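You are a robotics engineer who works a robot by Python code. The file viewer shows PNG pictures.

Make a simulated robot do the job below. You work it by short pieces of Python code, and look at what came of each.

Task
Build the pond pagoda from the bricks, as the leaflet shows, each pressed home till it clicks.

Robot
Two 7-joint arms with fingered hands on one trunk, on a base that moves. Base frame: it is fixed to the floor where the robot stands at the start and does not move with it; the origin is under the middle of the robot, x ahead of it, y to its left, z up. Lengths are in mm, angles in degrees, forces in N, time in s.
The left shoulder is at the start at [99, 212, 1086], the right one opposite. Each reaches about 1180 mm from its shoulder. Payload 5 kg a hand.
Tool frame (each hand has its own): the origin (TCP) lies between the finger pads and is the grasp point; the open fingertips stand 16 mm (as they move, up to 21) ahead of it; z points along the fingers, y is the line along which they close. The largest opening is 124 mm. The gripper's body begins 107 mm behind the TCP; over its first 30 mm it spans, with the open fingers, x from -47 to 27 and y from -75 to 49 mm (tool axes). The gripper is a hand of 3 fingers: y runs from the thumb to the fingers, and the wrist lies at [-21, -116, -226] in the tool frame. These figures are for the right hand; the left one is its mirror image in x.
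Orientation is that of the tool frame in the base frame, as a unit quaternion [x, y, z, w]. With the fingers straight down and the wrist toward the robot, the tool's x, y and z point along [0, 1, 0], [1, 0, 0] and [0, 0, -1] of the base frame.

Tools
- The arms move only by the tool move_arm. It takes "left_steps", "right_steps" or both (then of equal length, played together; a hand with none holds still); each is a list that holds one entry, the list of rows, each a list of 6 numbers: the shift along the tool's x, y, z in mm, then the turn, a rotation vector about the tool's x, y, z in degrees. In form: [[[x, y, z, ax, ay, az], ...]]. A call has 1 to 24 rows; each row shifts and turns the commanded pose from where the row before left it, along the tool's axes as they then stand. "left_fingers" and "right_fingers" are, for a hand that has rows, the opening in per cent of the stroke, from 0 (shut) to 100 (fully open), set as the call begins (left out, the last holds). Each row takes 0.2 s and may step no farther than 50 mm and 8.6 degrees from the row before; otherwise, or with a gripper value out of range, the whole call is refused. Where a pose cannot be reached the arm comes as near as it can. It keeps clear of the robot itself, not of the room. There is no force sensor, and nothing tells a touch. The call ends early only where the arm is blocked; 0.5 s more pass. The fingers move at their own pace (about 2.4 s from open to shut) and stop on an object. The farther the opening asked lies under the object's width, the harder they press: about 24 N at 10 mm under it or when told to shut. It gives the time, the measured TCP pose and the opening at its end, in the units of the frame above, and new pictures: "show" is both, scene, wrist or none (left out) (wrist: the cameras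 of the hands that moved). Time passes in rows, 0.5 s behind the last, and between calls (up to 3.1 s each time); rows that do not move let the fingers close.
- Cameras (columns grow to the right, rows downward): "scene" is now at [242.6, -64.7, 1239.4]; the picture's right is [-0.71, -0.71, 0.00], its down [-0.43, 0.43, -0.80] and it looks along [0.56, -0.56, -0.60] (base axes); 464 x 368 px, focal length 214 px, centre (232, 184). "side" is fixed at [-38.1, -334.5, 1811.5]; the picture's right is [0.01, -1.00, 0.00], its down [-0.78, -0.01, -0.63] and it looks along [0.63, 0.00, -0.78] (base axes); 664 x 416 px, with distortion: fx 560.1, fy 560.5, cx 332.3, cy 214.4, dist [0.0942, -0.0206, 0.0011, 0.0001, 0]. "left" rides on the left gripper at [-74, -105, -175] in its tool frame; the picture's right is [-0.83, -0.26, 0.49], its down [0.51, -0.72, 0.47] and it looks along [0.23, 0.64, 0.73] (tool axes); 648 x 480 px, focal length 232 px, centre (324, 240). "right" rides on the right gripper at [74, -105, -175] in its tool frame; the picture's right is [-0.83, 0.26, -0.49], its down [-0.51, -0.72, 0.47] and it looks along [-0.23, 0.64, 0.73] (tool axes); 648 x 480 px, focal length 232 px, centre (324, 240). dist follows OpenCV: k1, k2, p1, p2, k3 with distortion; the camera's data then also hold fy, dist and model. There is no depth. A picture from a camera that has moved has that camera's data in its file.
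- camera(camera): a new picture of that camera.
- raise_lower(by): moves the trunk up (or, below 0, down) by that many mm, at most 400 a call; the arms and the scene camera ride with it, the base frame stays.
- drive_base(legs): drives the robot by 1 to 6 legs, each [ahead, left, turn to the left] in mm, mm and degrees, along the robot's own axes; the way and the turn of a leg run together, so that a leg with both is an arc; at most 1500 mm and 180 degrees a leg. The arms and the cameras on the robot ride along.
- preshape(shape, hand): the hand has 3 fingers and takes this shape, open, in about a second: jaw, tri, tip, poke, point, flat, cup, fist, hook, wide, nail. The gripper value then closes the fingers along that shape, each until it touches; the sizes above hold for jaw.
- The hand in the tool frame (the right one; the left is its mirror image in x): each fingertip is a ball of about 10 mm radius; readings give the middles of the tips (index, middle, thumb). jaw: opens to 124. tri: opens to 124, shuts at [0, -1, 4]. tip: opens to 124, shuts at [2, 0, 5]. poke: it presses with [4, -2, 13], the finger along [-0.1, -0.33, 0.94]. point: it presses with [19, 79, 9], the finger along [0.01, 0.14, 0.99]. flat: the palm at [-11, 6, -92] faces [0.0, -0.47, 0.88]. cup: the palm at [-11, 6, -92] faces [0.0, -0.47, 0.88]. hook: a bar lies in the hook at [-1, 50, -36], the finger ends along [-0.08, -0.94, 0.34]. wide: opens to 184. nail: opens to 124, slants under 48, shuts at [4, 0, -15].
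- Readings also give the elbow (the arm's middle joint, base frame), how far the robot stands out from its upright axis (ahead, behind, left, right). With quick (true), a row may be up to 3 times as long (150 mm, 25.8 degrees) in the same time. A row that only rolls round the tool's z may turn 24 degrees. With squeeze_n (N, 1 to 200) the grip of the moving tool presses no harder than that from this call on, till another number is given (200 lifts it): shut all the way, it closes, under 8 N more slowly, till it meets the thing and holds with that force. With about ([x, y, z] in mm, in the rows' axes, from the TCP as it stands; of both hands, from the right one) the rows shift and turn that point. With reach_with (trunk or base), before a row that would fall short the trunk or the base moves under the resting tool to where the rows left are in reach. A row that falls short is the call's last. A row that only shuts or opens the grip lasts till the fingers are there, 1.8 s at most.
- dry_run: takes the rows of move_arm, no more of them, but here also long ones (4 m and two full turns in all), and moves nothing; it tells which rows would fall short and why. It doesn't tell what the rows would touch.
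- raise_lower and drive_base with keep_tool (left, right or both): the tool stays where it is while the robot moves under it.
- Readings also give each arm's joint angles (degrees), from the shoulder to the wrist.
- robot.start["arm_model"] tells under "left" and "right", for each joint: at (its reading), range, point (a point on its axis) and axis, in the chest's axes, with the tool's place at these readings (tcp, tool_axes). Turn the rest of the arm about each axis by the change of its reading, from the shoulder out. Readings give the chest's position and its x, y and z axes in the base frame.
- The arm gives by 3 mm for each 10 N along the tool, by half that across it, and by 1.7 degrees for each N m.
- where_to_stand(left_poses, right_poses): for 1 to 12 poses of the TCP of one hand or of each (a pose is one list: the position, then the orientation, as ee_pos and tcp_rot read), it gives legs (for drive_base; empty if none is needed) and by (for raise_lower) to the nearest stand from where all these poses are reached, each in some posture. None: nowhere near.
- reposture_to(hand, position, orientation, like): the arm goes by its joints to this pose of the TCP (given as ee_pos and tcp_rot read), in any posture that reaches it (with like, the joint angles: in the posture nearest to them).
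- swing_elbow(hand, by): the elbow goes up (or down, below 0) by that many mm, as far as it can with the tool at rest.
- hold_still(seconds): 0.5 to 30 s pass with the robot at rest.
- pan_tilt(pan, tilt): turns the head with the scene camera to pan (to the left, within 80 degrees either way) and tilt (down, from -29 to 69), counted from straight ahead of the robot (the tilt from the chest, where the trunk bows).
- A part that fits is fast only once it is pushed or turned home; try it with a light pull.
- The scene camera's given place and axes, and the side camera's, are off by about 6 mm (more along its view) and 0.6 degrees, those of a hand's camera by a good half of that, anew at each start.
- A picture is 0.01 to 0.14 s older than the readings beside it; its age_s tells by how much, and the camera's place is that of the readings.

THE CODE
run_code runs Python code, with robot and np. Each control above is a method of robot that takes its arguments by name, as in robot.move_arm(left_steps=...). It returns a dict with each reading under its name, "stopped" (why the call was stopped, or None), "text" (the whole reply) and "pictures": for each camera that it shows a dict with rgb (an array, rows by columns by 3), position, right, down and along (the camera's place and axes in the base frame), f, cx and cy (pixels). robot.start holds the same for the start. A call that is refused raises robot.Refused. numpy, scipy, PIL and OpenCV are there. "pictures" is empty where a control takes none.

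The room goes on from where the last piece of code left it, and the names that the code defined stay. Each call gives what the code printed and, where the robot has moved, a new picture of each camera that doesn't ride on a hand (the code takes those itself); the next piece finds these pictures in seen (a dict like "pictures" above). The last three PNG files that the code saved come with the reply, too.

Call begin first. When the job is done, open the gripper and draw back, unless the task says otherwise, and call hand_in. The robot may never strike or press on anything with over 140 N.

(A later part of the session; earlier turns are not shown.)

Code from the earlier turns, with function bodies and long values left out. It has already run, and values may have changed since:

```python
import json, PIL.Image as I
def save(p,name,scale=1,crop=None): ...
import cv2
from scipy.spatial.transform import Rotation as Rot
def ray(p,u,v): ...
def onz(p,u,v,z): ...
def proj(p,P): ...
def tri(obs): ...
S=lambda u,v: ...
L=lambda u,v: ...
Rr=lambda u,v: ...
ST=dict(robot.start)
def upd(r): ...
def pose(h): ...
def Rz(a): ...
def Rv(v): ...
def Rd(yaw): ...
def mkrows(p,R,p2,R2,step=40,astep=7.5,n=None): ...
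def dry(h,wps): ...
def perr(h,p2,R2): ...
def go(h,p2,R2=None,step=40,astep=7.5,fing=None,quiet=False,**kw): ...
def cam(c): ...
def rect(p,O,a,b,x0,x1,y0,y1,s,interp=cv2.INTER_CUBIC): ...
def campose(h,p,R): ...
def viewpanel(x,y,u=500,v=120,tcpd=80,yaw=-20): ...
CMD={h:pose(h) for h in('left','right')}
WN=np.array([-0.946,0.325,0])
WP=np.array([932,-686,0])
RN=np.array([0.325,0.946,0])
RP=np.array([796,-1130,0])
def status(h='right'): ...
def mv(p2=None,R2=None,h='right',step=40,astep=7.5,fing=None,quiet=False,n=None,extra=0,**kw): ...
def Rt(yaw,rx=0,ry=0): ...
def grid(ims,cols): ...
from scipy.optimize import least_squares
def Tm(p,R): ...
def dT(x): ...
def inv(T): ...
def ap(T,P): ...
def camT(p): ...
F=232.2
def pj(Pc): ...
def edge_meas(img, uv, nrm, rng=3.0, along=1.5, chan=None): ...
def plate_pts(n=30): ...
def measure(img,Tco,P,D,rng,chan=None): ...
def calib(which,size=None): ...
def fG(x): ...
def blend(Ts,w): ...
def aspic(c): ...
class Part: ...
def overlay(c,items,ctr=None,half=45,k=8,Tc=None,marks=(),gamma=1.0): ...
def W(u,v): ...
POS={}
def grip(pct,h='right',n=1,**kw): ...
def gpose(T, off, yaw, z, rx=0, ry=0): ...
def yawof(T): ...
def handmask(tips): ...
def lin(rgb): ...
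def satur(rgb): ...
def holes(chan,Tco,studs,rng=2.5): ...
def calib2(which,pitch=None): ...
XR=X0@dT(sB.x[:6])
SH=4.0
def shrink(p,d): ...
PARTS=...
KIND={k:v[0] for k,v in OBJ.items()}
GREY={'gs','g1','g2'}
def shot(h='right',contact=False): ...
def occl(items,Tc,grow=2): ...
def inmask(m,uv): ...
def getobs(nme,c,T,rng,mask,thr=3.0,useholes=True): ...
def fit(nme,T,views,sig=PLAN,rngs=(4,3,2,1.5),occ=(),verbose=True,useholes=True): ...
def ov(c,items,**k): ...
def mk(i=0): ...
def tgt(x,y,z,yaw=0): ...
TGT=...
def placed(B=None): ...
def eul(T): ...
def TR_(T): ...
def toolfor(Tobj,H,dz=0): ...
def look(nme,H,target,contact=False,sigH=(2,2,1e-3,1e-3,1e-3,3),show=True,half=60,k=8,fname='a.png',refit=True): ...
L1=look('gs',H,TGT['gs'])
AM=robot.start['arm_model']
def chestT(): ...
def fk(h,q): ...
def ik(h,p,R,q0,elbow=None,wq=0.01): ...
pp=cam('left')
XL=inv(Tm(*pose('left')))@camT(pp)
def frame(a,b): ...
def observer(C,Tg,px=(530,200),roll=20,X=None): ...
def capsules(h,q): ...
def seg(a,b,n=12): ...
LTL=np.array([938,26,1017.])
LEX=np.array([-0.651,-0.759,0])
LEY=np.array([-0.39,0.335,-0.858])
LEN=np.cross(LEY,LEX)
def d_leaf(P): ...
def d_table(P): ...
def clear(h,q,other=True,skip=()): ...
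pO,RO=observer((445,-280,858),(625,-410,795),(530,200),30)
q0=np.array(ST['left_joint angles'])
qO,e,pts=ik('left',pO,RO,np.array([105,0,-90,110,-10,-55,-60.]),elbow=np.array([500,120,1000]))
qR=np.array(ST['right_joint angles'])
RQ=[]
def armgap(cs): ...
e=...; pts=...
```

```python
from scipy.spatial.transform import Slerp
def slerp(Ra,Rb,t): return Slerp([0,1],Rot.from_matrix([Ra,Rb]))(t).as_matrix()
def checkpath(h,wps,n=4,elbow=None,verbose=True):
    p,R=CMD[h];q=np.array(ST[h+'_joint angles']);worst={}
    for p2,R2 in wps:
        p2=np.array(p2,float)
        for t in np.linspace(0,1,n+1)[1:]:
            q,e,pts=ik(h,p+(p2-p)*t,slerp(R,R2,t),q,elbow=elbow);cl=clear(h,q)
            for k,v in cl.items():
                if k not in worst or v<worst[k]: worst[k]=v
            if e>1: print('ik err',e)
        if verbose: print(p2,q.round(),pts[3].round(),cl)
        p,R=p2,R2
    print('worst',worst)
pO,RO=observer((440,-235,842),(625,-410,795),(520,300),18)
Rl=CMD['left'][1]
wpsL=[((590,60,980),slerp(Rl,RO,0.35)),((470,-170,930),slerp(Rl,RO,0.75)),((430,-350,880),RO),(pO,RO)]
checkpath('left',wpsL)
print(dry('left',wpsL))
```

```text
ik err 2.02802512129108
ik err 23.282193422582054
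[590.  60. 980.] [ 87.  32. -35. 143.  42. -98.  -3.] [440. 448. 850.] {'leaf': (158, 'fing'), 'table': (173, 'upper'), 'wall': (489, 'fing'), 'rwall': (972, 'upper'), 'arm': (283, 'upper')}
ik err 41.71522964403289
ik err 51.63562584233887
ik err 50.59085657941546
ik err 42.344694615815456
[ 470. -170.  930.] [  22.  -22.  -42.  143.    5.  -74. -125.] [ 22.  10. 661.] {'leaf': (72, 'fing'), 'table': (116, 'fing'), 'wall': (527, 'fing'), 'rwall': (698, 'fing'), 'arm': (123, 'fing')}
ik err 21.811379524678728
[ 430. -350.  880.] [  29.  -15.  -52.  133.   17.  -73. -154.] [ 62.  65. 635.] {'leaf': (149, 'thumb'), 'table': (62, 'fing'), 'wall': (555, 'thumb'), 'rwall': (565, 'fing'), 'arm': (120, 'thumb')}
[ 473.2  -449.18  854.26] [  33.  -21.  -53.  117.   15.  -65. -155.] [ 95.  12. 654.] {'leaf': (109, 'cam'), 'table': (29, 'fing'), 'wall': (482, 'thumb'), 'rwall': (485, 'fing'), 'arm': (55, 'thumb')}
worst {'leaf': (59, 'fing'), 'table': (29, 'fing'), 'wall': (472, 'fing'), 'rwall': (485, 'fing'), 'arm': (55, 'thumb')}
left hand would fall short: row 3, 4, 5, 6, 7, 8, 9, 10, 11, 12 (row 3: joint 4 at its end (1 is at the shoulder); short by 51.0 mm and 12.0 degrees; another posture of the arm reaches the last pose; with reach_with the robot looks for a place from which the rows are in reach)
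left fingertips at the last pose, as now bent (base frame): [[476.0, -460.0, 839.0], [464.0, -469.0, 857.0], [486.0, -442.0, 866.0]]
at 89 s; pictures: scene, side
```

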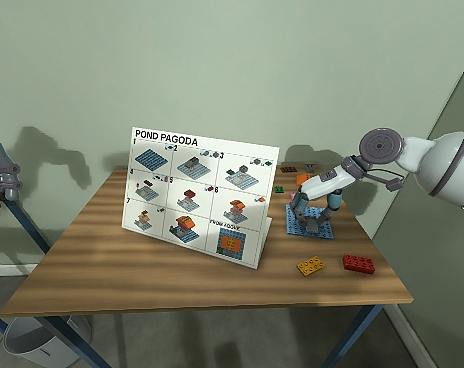

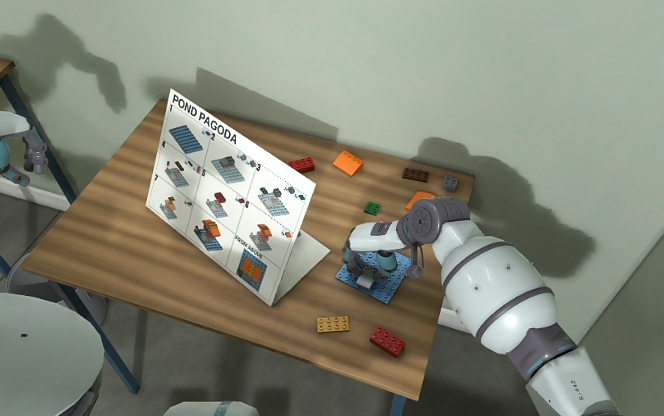

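```python
qO,e,pts=ik('left',pO,RO,qO,elbow=np.array([500,120,1000]));print(qO,e,pts[3])
q0=np.array(ST['left_joint angles'])
def bodygap(h,q):
    cs=capsules(h,q);Tc=chestT();body=seg(ap(Tc,[20,0,-350]),ap(Tc,[40,0,230]))
    return min(np.linalg.norm(seg(a,b)[:,None]-body[None],axis=2).min()-r-170 for k,(a,b,r) in cs.items() if k!='upper')
def pathscore(h,qs,n=6,cap=dict(leaf=70,table=28,wall=100,rwall=100,arm=50)):
    s=0
    for a,b in zip(qs[:-1],qs[1:]):
        for t in np.linspace(0,1,n+1)[1:]:
            q=a+(b-a)*t;cl=clear(h,q);s+=sum(max(0,cap[k]-v[0])**2 for k,v in cl.items())+max(0,40-bodygap(h,q))**2
        s+=np.sum((b-a)**2)*0.02
    return s
rng=np.random.default_rng(0);lo,hi=np.array(AM['left']['range']).T
best=[q0+(qO-q0)*t+np.array([0,0,0,20,0,-20,0]) for t in(0.4,0.75)];bs=pathscore('left',[q0]+best+[qO])
import time;t0=time.time()
while time.time()-t0<40:
    cand=[np.clip(b+rng.normal(0,6,7)*(rng.random(7)<0.4),lo+6,hi-6) for b in best];s=pathscore('left',[q0]+cand+[qO])
    if s<bs: best,bs=cand,s
print(bs,best)
QS=[q0]+best+[qO]
for a,b in zip(QS[:-1],QS[1:]):
    for t in np.linspace(0,1,5)[1:]:
        q=a+(b-a)*t;T,pts=fk('left',q);print(T[:3,3].round(),pts[3].round(),{k:v for k,v in clear('left',q).items() if k in('leaf','table','arm')},round(bodygap('left',q)))
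```

```text
[ 116.25   -2.9  -106.75  117.11   -3.19  -48.23  -39.07] 0.004302508160634968 [565.65 153.42 998.98]
178.61730826297406 [array([104.41,  38.45, -62.17, 138.  ,  56.49, -52.39,  11.3 ]), array([104.68,  11.84, -92.45, 132.47,  28.97, -52.85, -19.85])]
[692. 156. 977.] [ 370.  607. 1067.] {'leaf': (155, 'fing'), 'table': (192, 'fing'), 'arm': (283, 'upper')} 169
[663.  53. 964.] [ 412.  571. 1037.] {'leaf': (114, 'fing'), 'table': (177, 'thumb'), 'arm': (283, 'upper')} 128
[613. -42. 963.] [ 446.  530. 1000.] {'leaf': (99, 'fing'), 'table': (173, 'thumb'), 'arm': (256, 'fing')} 87
[ 546. -124.  979.] [471. 485. 960.] {'leaf': (113, 'fing'), 'table': (184, 'thumb'), 'arm': (200, 'fing')} 41
[ 527. -176.  934.] [498. 435. 946.] {'leaf': (77, 'fing'), 'table': (141, 'thumb'), 'arm': (146, 'fing')} 45
[ 498. -227.  891.] [518. 384. 933.] {'leaf': (69, 'thumb'), 'table': (103, 'thumb'), 'arm': (119, 'fing')} 50
[ 460. -274.  852.] [532. 330. 923.] {'leaf': (77, 'thumb'), 'table': (67, 'fing'), 'arm': (132, 'fing')} 56
[ 413. -315.  816.] [541. 275. 915.] {'leaf': (123, 'thumb'), 'table': (28, 'fing'), 'arm': (160, 'thumb')} 52
[ 437. -350.  822.] [551. 244. 935.] {'leaf': (126, 'thumb'), 'table': (27, 'fing'), 'arm': (122, 'thumb')} 59
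[ 456. -384.  831.] [559. 214. 956.] {'leaf': (136, 'thumb'), 'table': (30, 'fing'), 'arm': (91, 'thumb')} 69
[ 468. -417.  842.] [564. 184. 977.] {'leaf': (127, 'cam'), 'table': (34, 'fing'), 'arm': (70, 'thumb')} 80
[ 473. -449.  854.] [566. 153. 999.] {'leaf': (109, 'cam'), 'table': (29, 'fing'), 'arm': (55, 'thumb')} 92
at 89 s; pictures: none, as the robot has not moved
```

```python
PL=[]
for a,b in zip(QS[:-1],QS[1:]):
    for t in np.linspace(0,1,5)[1:]:
        T,_=fk('left',a+(b-a)*t);p_,R_=TR_(T);p_[2]=max(p_[2],865);PL.append((p_,R_))
PL[-1]=(pO,RO)
print(dry('left',PL[1::2]))
for p_,R_ in PL[:8]:
    mv(p_,R_,h='left',step=30,astep=6,quiet=True);cl=clear('left',ST['left_joint angles']);print(ST['left_ee_pos'],ST['left_elbow'],cl)
    if min(v[0] for v in cl.values())<25: break
status('left');status()
```

```text
every row is in reach
left fingertips at the last pose, as now bent (base frame): [[476.0, -460.0, 839.0], [464.0, -469.0, 857.0], [486.0, -442.0, 866.0]]
[693.9, 156.9, 976.2] [367.0, 610.5, 1075.7] {'leaf': (155, 'fing'), 'table': (191, 'fing'), 'wall': (435, 'fing'), 'rwall': (973, 'upper'), 'arm': (283, 'upper')}
[663.9, 52.7, 964.6] [407.4, 578.6, 1059.1] {'leaf': (112, 'fing'), 'table': (175, 'thumb'), 'wall': (436, 'fing'), 'rwall': (973, 'upper'), 'arm': (283, 'upper')}
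[614.4, -42.6, 963.5] [442.7, 541.4, 1038.5] {'leaf': (98, 'fing'), 'table': (173, 'thumb'), 'wall': (461, 'fing'), 'rwall': (913, 'fing'), 'arm': (256, 'fing')}
[548.4, -124.4, 979.4] [475.4, 504.5, 1019.2] {'leaf': (111, 'fing'), 'table': (184, 'thumb'), 'wall': (504, 'fing'), 'rwall': (813, 'fing'), 'arm': (199, 'fing')}
[530.6, -175.5, 934.4] [507.0, 449.1, 999.0] {'leaf': (74, 'fing'), 'table': (141, 'thumb'), 'wall': (512, 'fing'), 'rwall': (754, 'fing'), 'arm': (145, 'fing')}
[500.6, -227.6, 890.3] [533.0, 388.4, 988.3] {'leaf': (65, 'thumb'), 'table': (102, 'thumb'), 'wall': (527, 'fing'), 'rwall': (695, 'fing'), 'arm': (115, 'fing')}
[463.7, -275.9, 864.5] [552.7, 328.8, 989.4] {'leaf': (80, 'thumb'), 'table': (80, 'fing'), 'wall': (551, 'thumb'), 'rwall': (637, 'fing'), 'arm': (125, 'fing')}
[416.3, -318.0, 864.4] [571.2, 258.8, 1008.5] {'leaf': (131, 'thumb'), 'table': (75, 'fing'), 'wall': (576, 'thumb'), 'rwall': (586, 'fing'), 'arm': (144, 'fing')}
t99 left [ 416.3 -318.   864.4] err [ 3.4  -2.73 -0.6 ] [-0.05 -0.22  0.31] w 13.7 q [117.6, 10.4, -94.0, 133.8, 32.1, -50.9, -9.7] elbow [ 571.2  258.8 1008.5] wall 1241
t99 right [ 610.3 -403.1  797.2] err [ 1.27 -0.47 -0.85] [0.1  0.01 0.01] w 26.0 q [64.6, 82.4, -31.6, 113.1, 106.5, -60.6, -41.9] elbow [ 166.2 -684.7 1027.4] wall 217
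at 99 s; pictures: scene, side
```

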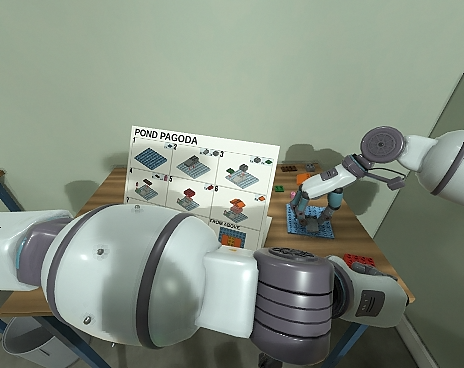

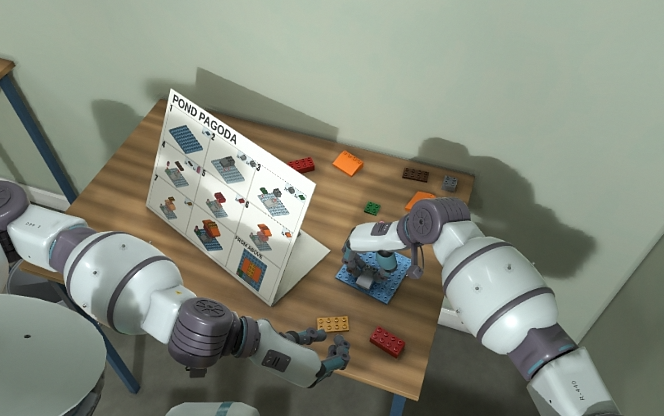

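```python
print(campose('left',*pose('left')))
CMD['left']=pose('left')
for p_,R_ in PL[8:]:
    mv(p_,R_,h='left',step=20,astep=4,quiet=True);cl=clear('left',ST['left_joint angles']);print(ST['left_ee_pos'],ST['left_elbow'],cl)
    if min(v[0] for v in cl.values())<20: break
cl_=shot('left');save(cl_,'l.png',2)
```

```text
[ 340.8  -120.35  912.97]
[437.6, -349.2, 865.9] [576.2, 230.2, 1022.3] {'leaf': (131, 'thumb'), 'table': (71, 'fing'), 'wall': (545, 'thumb'), 'rwall': (562, 'fing'), 'arm': (114, 'thumb')}
[455.6, -383.1, 866.0] [575.1, 206.8, 1025.3] {'leaf': (138, 'thumb'), 'table': (66, 'fing'), 'wall': (516, 'thumb'), 'rwall': (539, 'fing'), 'arm': (84, 'thumb')}
[466.2, -415.7, 866.4] [574.0, 173.6, 1030.8] {'leaf': (140, 'cam'), 'table': (60, 'fing'), 'wall': (497, 'thumb'), 'rwall': (513, 'fing'), 'arm': (68, 'thumb')}
[473.3, -447.6, 854.6] [565.9, 153.3, 1000.9] {'leaf': (109, 'cam'), 'table': (30, 'fing'), 'wall': (482, 'thumb'), 'rwall': (486, 'fing'), 'arm': (55, 'thumb')}
at 104 s; pictures: scene, side, l.png
```

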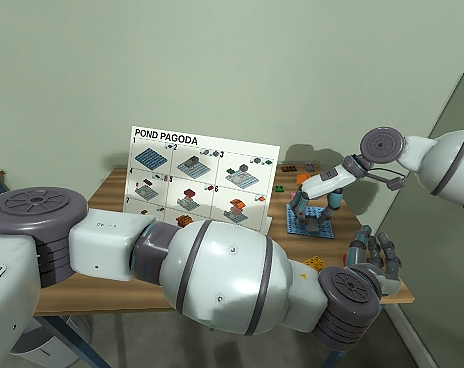

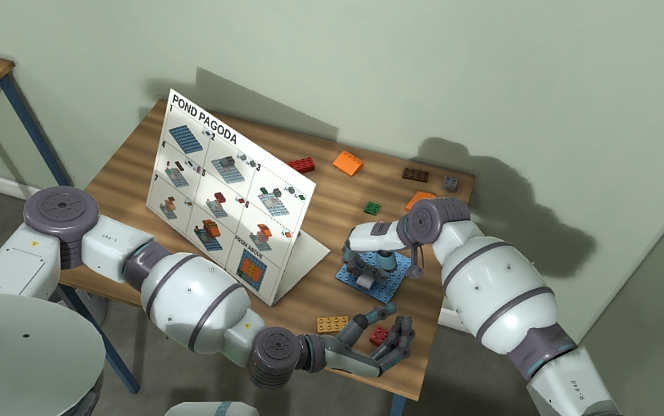

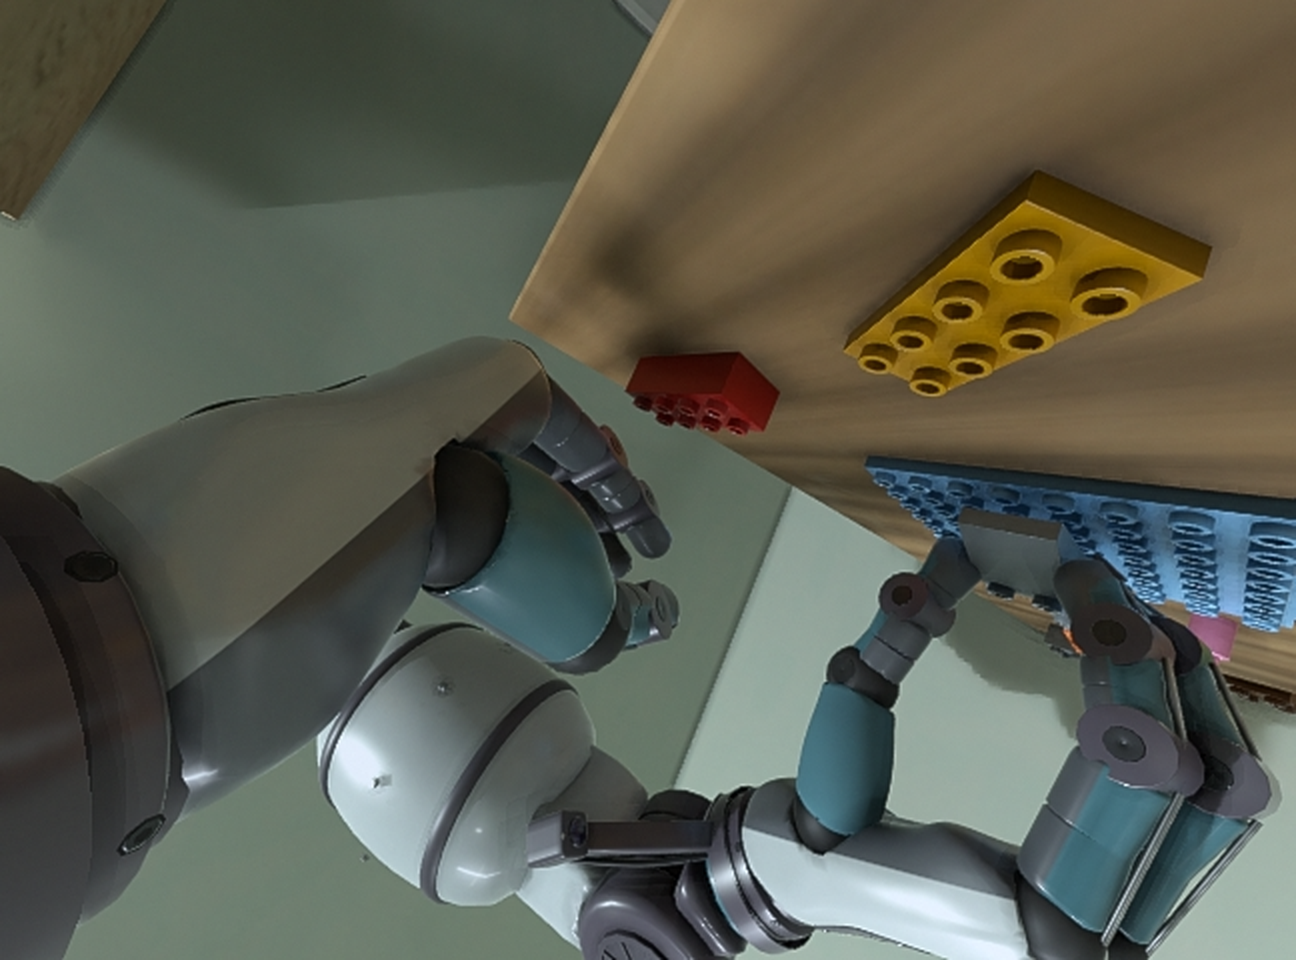

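```python
def vview(c,Tg,items=(),wmm=140,hmm=90,k=9,gamma=0.8,marks=(),studs=True):
    Tc=c['T'];o=Tc[:3,3];A=np.array(Tg,float)-o;d=np.linalg.norm(A);A/=d
    rt=np.cross(A,[0,0,1.]);rt/=np.linalg.norm(rt);dn=np.cross(A,rt);Rv_=np.stack([rt,dn,A],1)
    Wd,Hd=int(wmm*k),int(hmm*k);Kv=np.array([[d*k,0,Wd/2],[0,d*k,Hd/2],[0,0,1]]);K=np.array([[F,0,324],[0,F,240],[0,0,1]])
    Hm=Kv@Rv_.T@Tc[:3,:3]@inv(K)
    im=cv2.warpPerspective(c['rgb'].astype('uint8'),Hm,(Wd,Hd),flags=cv2.INTER_CUBIC);im=(255*(im/255.)**gamma).astype('uint8')
    def tp(uv):
        q=Hm@np.r_[uv,1];return tuple(int(round(x)) for x in np.clip(q[:2]/q[2],-5000,5000)*16)
    for it in items:
        part=PARTS[KIND[it[0]]];col=it[2] if len(it)>2 else (255,255,0);Tco=inv(Tc)@it[1]
        for a,b,sil in part.edges(Tco): cv2.line(im,tp(pj(ap(Tco,a))),tp(pj(ap(Tco,b))),col,1,cv2.LINE_AA,4)
        th=np.linspace(0,2*np.pi,17)
        for s_ in (part.studs if studs else []):
            q=pj(ap(Tco,s_+np.stack([4.8*np.cos(th),4.8*np.sin(th),SH+0*th],1)))
            for i in range(0,16,2): cv2.line(im,tp(q[i]),tp(q[i+1]),col,1,cv2.LINE_AA,4)
    for uv,col in marks: cv2.circle(im,tp(np.array(uv)),24,col,-1,cv2.LINE_AA,4)
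    return im
c=shot();Tb=Tm(*c['best'])@L1['H']
I.fromarray(np.vstack([vview(cl_,POS['base'][:3,3]+[0,0,15],[('base',POS['base'],(0,255,255)),('gs',Tb)],wmm=190,hmm=80),vview(cl_,POS['base'][:3,3]+[0,0,15],wmm=190,hmm=80)])).save('a.png')
I.fromarray(vview(cl_,POS['yellow'][:3,3],[('yellow',POS['yellow'])],wmm=80,hmm=60,k=12)).save('b.png')
```

```text
at 104 s; pictures: a.png, b.png
```

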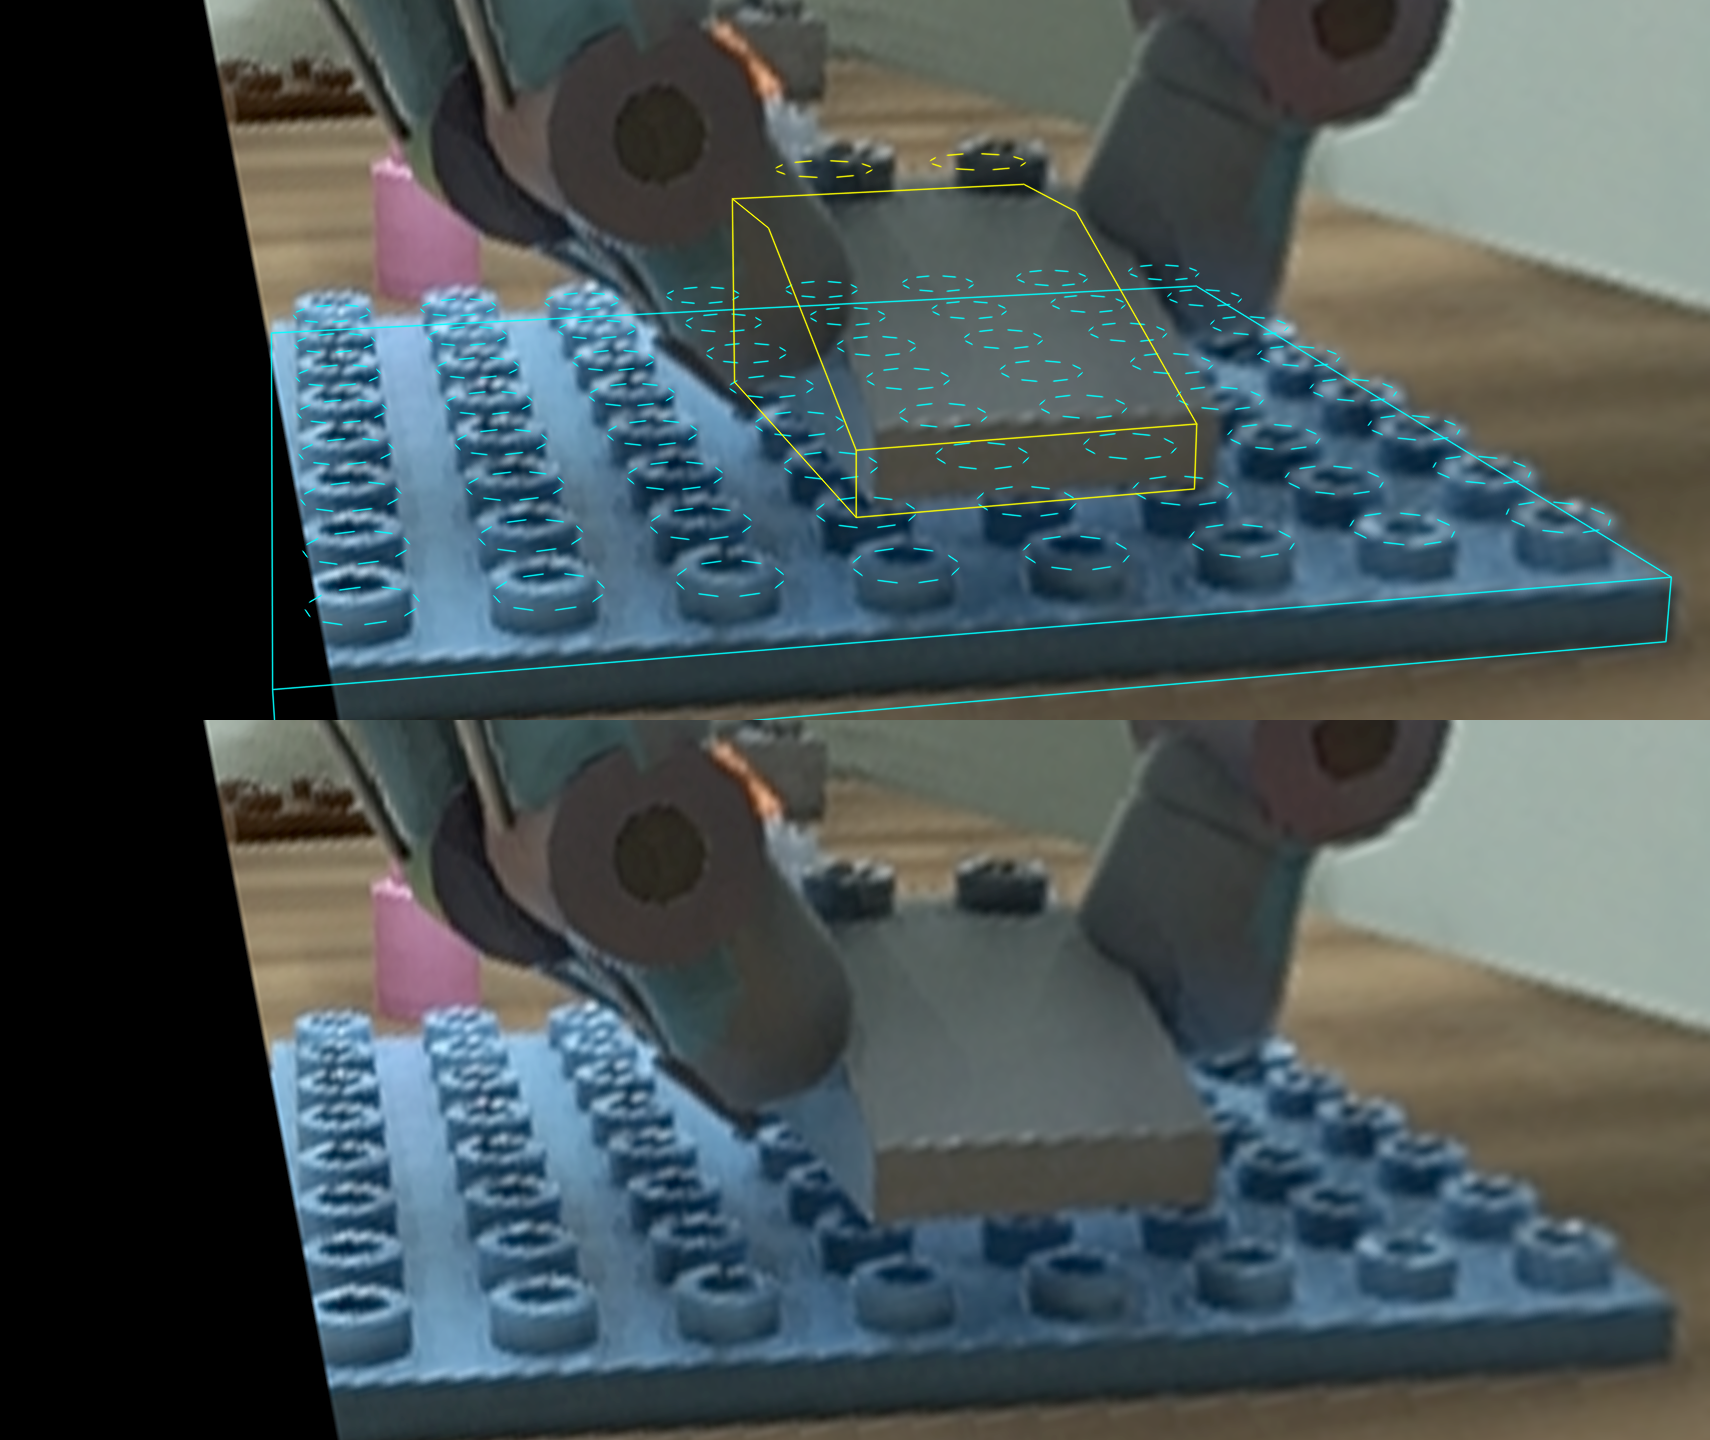

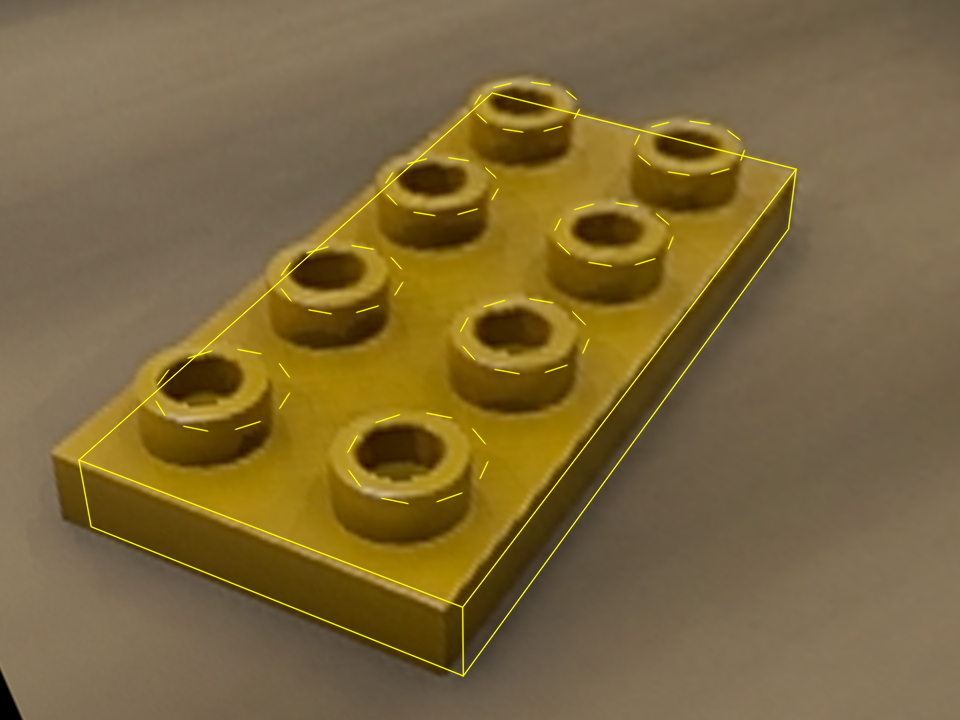

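```python
SH=4.5;HH=4.6
def getobs(nme,c,T,rng,mask,thr=3.0,useholes=True):
    part=PARTS[KIND[nme]];Tco=inv(c['T'])@T;P,D,Sl=part.samples(Tco,sp=4 if nme=='base' else 2);left=c.get('h')=='left'
    if nme=='base' and not left: k=P[:,2]>6;P,D,Sl=P[k],D[k],Sl[k]|True
    if left: thr=1.5
    q,n,st=measure(c['img'],Tco,P,D,rng,chan=(0,0,1) if nme=='base' and not left else None);w=(st>thr)&inmask(mask,pj(ap(Tco,P)))
    P,q,n,wt=P[w],q[w],n[w],np.sqrt(np.minimum(st[w]/(8 if left else 15),1))*np.where(Sl[w],1,0.7);ne=len(P)
    if useholes and rng<=3:
        Hs=part.studs+[0,0,HH];ok=np.ones(len(Hs),bool);cc=inv(Tco)[:3,3]-Hs;ok&=cc[:,2]/np.linalg.norm(cc,axis=1)>0.26
        for d in((3.5,0,0),(-3.5,0,0),(0,3.5,0),(0,-3.5,0)): ok&=inmask(mask,pj(ap(Tco,Hs+d)))
        if ok.any():
            im=c['img'];ch=im.mean(2) if nme in GREY or left else im.max(2)-im.min(2)
            hq,sc=holes(np.ascontiguousarray(ch),Tco,Hs[ok],rng=min(rng,2.5));g=sc>0.6;m=g.sum();hw=1.3 if nme=='base' else 2.0
            P=np.vstack([P,Hs[ok][g],Hs[ok][g]]);q=np.vstack([q,hq[g],hq[g]]);n=np.vstack([n,np.tile([1.,0],(m,1)),np.tile([0,1.],(m,1))]);wt=np.r_[wt,np.full(2*m,hw)]
    return P,q,n,wt,ne
def rhandmask(cl,Tt,tips):
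    m=np.zeros((480,648),'uint8');Tc=inv(cl['T'])@Tt
    def ball(p,r):
        pc=ap(Tc,p)
        if pc[2]<30: return
        d=pc/np.linalg.norm(pc);a=np.cross(d,[0,1,0.]);a/=np.linalg.norm(a);b=np.cross(d,a);th=np.linspace(0,2*np.pi,16)[:,None]
        cv2.fillConvexPoly(m,np.round(pj(pc+r*(np.cos(th)*a+np.sin(th)*b))).astype('int32'),1)
    for i,t in enumerate(np.array(tips)):
        d=np.array([0,0.62,-0.78]) if i<2 else np.array([0,-0.3,-0.95])
        for s_,r in((0,10.5),(8,11),(16,12),(24,13),(34,14),(46,15)): ball(t+d*s_,r)
        if i<2: ball(t+[0,6,7],6)
    return m==0
def register(c,occ=(),sig=(3,3,1,.15,.15,1),rngs=(3,2,1.5),verbose=True):
    B=fit('base',POS['base'],[c],sig=sig,rngs=rngs,occ=list(occ)+placed(),verbose=verbose);c['T0']=c['T'].copy();c['T']=POS['base']@inv(B)@c['T'];c['mk']=mk();return B
cl_=shot('left');c=shot();Tt=Tm(*c['best']);Tb=Tt@L1['H']
cl_['mask']=rhandmask(cl_,Tt,c['tips'])
B=register(cl_,[('gs',Tb)],sig=(3,3,3,.5,.5,.5),rngs=(5,4,3,2,1.5))
DL=inv(cl_['T0'])@cl_['T'];print(DL[:3,3],eul(DL))
register(c,[('gs',Tb)]);Tt=c['T']@inv(XR);Tb=Tt@L1['H'];cl_['mask']=rhandmask(cl_,Tt,c['tips'])
Tb=fit('gs',Tb,[c,cl_],sig=(3,3,3,5,5,5),rngs=(4,3,2,1.5));E=inv(POS['base']@TGT['gs'])@Tb;print(E[:3,3],eul(E),(inv(Tt)@Tb)[:3,3])
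I.fromarray(vview(cl_,POS['base'][:3,3]+[0,0,15],[('base',POS['base'],(0,255,255)),('gs',Tb)],wmm=190,hmm=80,marks=cl_['mk']+mk(1))).save('a.png')
I.fromarray(ov(c,[('gs',Tb)],marks=mk(0),gamma=0.7)).save('b.png')
```

```text
fit base edges 73 holes 16 med 0.24 dx [-1.96  0.27  1.06  0.67  0.21 -0.37] -> [ 636.43 -417.7   760.97] [  0.67   0.21 -30.85]
[ 1.43 -2.09  1.9 ] [-0.75  0.04 -0.26]
  fit base edges 66 holes 20 med 0.10 dx [-0.14  0.16  0.79 -0.03  0.01  0.02] -> [ 637.95 -418.71  760.7 ] [ -0.03   0.01 -30.46]
  fit gs edges 119 holes 0 med 0.32 dx [-0.14 -1.63  0.86 -0.1   0.1  -0.2 ] -> [ 603.11 -400.66  777.73] [ -0.03   0.11 -28.01]
[ 0.68 -1.95 11.42] [-0.03  0.11  2.48] [ 6.86 -0.91 18.88]
at 104 s; pictures: a.png, b.png
```

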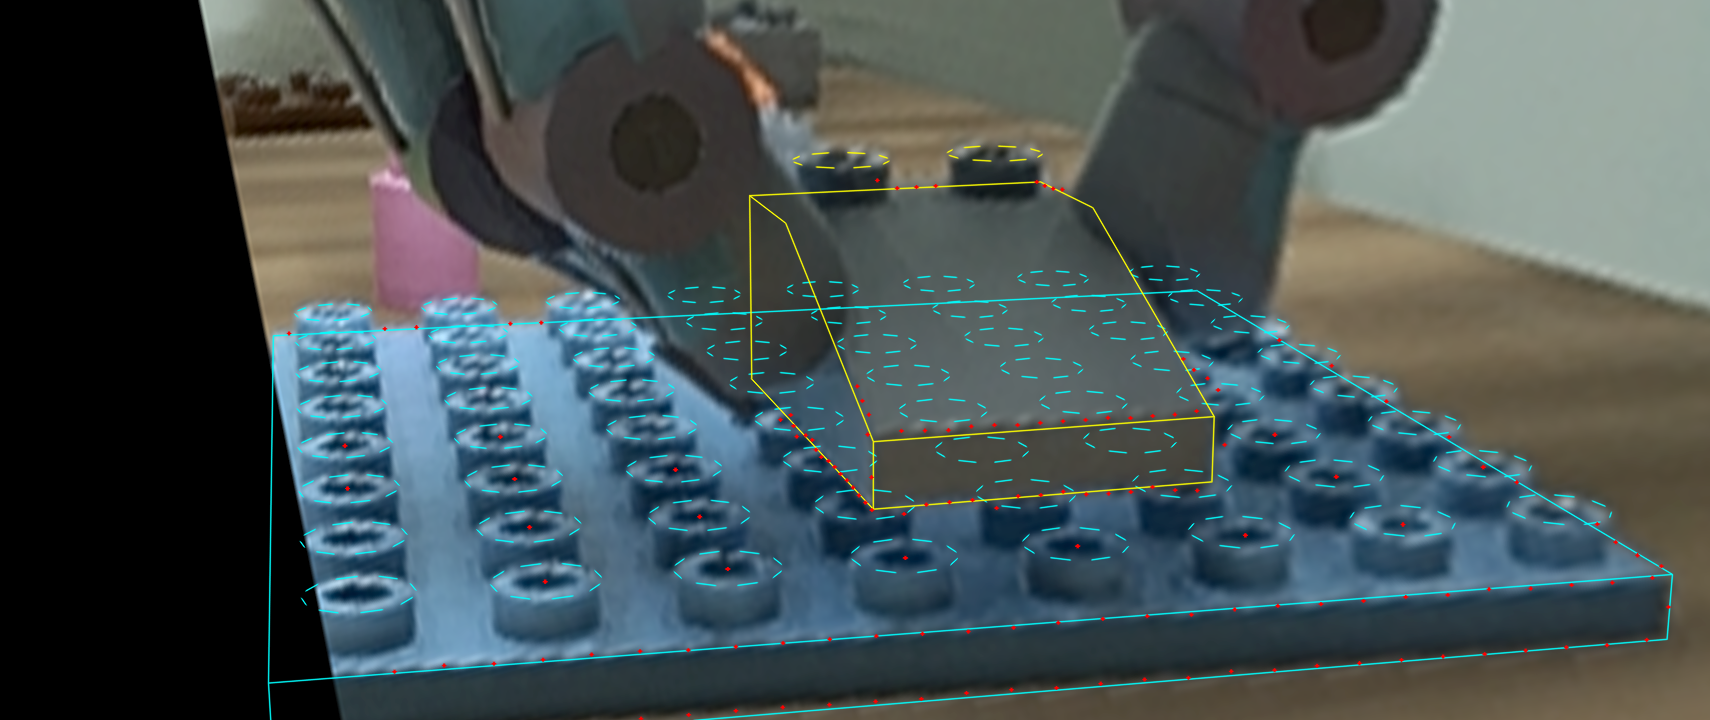

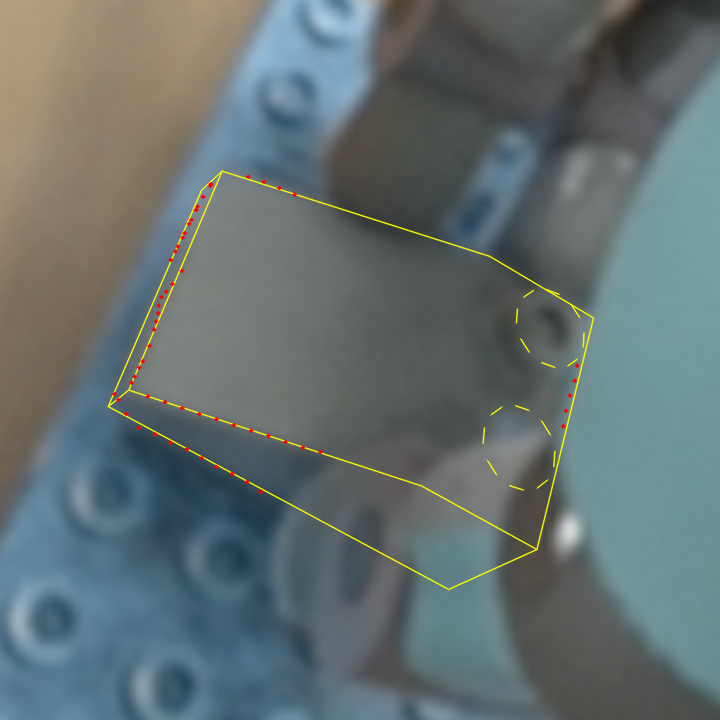

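```python
PARTS['s32']=shrink(Part(3,2,19.2,'slope',6.5),0.3);PARTS['s34']=shrink(Part(3,4,19.2,'slope',6.5),0.3)
HH_={'gs':inv(Tt)@Tb}
LC={'T':cl_['T'].copy()}
def look2(nme,target,contact=False,sig=(2,2,2,3,3,3),rngs=(3,2,1.5),show=True,useL=True,useR=True,verbose=False,wmm=110,guess=None,fname='a.png',update=True):
    c=shot(contact=contact);Tb=Tm(*c['best'])@HH_[nme] if guess is None else guess
    B=register(c,[(nme,Tb)],verbose=verbose);Tt=c['T']@inv(XR)
    if guess is None: Tb=Tt@HH_[nme]
    views=[c] if useR else []
    cl=shot('left');cl['T']=LC['T'].copy();cl['mask']=rhandmask(cl,Tt,c['tips'])
    register(cl,[(nme,Tb)],sig=(.7,.7,.7,.15,.15,.15),rngs=(2.5,1.5),verbose=verbose)
    if useL: views.append(cl)
    Tb=fit(nme,Tb,views,sig=sig,rngs=rngs,verbose=verbose);ob=fit.obs
    E=inv(POS['base']@target)@Tb;Hn=inv(Tt)@Tb
    if update: HH_[nme]=Hn
    dB=inv(POS['base'])@B
    print(f"{nme} rel {E[:3,3]} {eul(E)} | inhand {Hn[:3,3]} | n {[len(o[1]) for o in ob]} med {np.median(np.abs(fit.r)):.2f} | base {dB[:3,3]} {eul(dB)[2]:.2f} | tool-cmd {Tt[:3,3]-CMD['right'][0]} w {ST['right_width']}")
    if show:
        ctr=ap(Tb,[0,0,PARTS[KIND[nme]].h/2]);mks=[[(q,(255,0,0)) for q in o[2]] for o in ob]
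        k=900/wmm;hm=wmm*0.55
        a=vview(cl,ctr,[(nme,Tb)],wmm=wmm,hmm=hm,k=k,marks=mks[-1] if useL else ());b=vview(cl,ctr,wmm=wmm,hmm=hm,k=k)
        l=np.vstack([a,b]);r=ov(c,[(nme,Tb)],marks=mks[0] if useR else (),gamma=0.7,half=50,k=8);r=cv2.resize(r,(l.shape[0],l.shape[0]))
        I.fromarray(np.hstack([l,r])).save(fname)
    return dict(c=c,cl=cl,Tb=Tb,Tt=Tt,E=E,B=B)
def correct(Lk,target,dz,step=4,tilt=True,**kw):
    want=POS['base']@target@Tm((0,0,dz),np.eye(3));Tb=Lk['Tb']
    if not tilt: want[:3,:3]=Rz(yawof(want)-yawof(Tb))@Tb[:3,:3]
    D=want@inv(Tb);mv(*TR_(D@Tm(*CMD['right'])),step=step,astep=2,extra=2,quiet=True,**kw)
Lk=look2('gs',TGT['gs'],show=False)
correct(Lk,TGT['gs'],7)
Lk=look2('gs',TGT['gs'])
```

```text
gs rel [ 0.77 -1.92 11.43] [ 0.43 -0.16  2.55] | inhand [ 6.79 -0.89 18.85] | n [59, 60] med 0.20 | base [-0.16  0.15  0.82] 0.03 | tool-cmd [ 0.6  -0.43 -1.47] w 26.4
gs rel [-0.73 -0.45  7.04] [-0.2  -0.81 -0.83] | inhand [ 6.92 -0.82 19.04] | n [60, 62] med 0.20 | base [-0.21  0.47  0.77] 0.02 | tool-cmd [-0.2  -0.58 -1.24] w 26.4
at 105 s; pictures: scene, side, a.png
```

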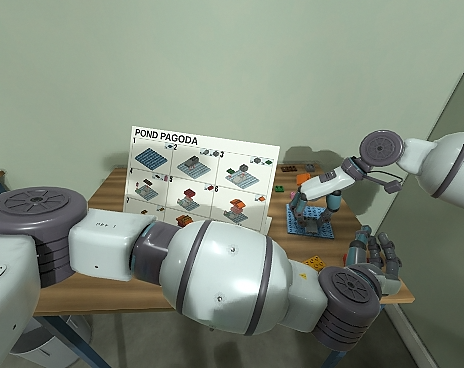

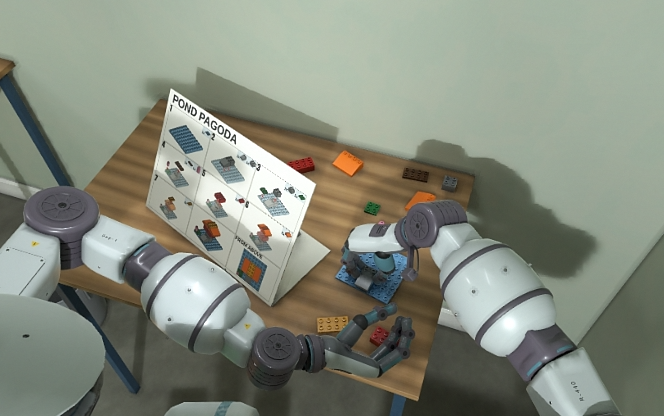

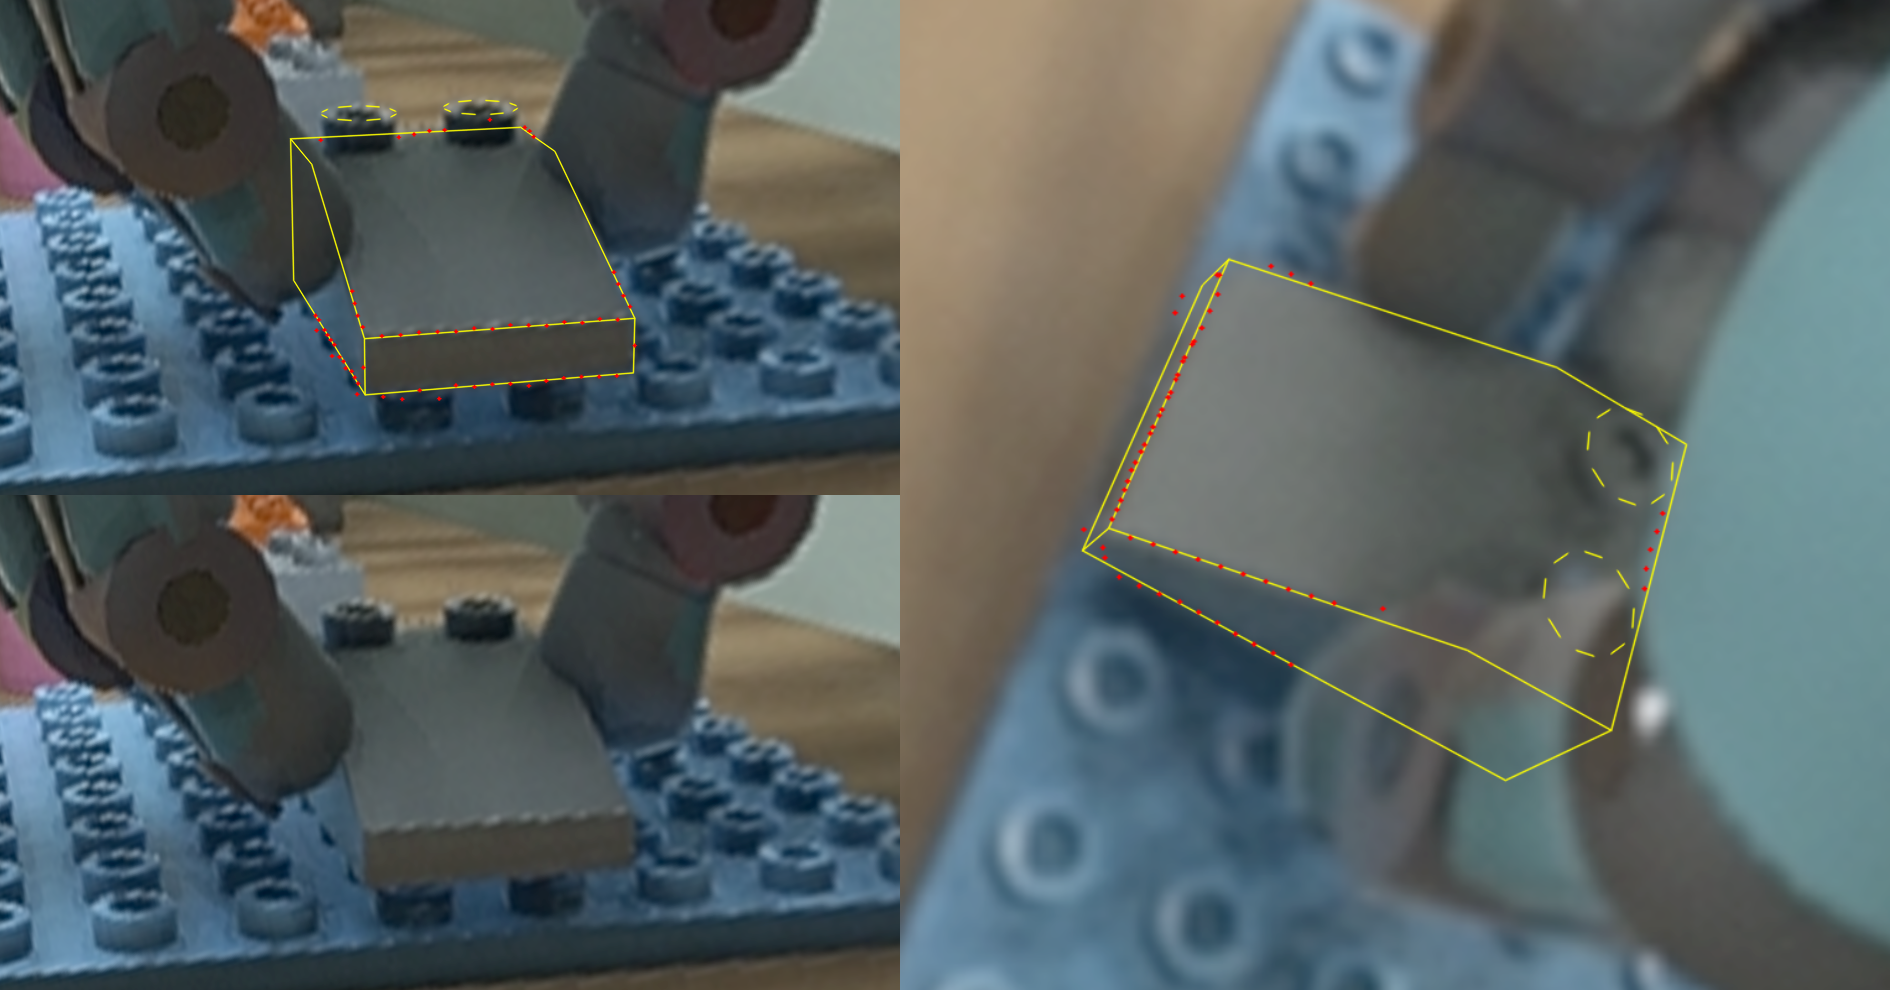

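```python
upd(robot.hold_still(seconds=1))
Lk=look2('gs',TGT['gs'],show=False)
correct(Lk,TGT['gs'],5.5,tilt=False)
Lk=look2('gs',TGT['gs'],show=False)
def down(d,step=2,extra=2,**kw): return mv(CMD['right'][0]-[0,0,d],step=step,extra=extra,quiet=True,**kw)
if np.abs(Lk['E'][:2,3]).max()>0.35: correct(Lk,TGT['gs'],5.2,tilt=False);Lk=look2('gs',TGT['gs'],show=False)
for i in range(3):
    down(1.5);Lk=look2('gs',TGT['gs'],contact=True,show=i==2)
```

```text
gs rel [0.12 0.13 6.83] [-0.46 -0.95  0.52] | inhand [ 6.01 -0.25 19.24] | n [61, 62] med 0.39 | base [-0.18  0.45  0.81] 0.04 | tool-cmd [-0.26 -0.55 -1.24] w 26.4
gs rel [-0.03  0.28  6.42] [ 0.37 -1.96  0.99] | inhand [ 6.17 -0.17 18.57] | n [59, 63] med 0.33 | base [-0.16  0.54  0.95] 0.01 | tool-cmd [-0.07 -0.44 -0.99] w 26.4
gs rel [ 0.25 -0.21  5.58] [ 0.45 -3.6  -0.24] | inhand [ 5.94 -0.6  17.98] | n [58, 65] med 0.32 | base [-0.68 -0.77  0.5 ] -0.01 | tool-cmd [-0.07 -0.52 -0.91] w 26.4
gs rel [1.09 0.24 4.79] [ 0.58 -3.55 -0.27] | inhand [ 5.69 -0.47 17.75] | n [55, 63] med 0.35 | base [-0.57 -0.22  0.37] -0.09 | tool-cmd [ 0.64 -0.54 -0.46] w 26.5
gs rel [1.25 0.89 4.15] [ 1.08 -2.86  1.31] | inhand [ 5.61  0.25 18.07] | n [51, 63] med 0.34 | base [-0.61 -0.29  0.39] -0.13 | tool-cmd [ 0.67 -0.63  0.74] w 25.6
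at 109 s; pictures: scene, side, a.png
```

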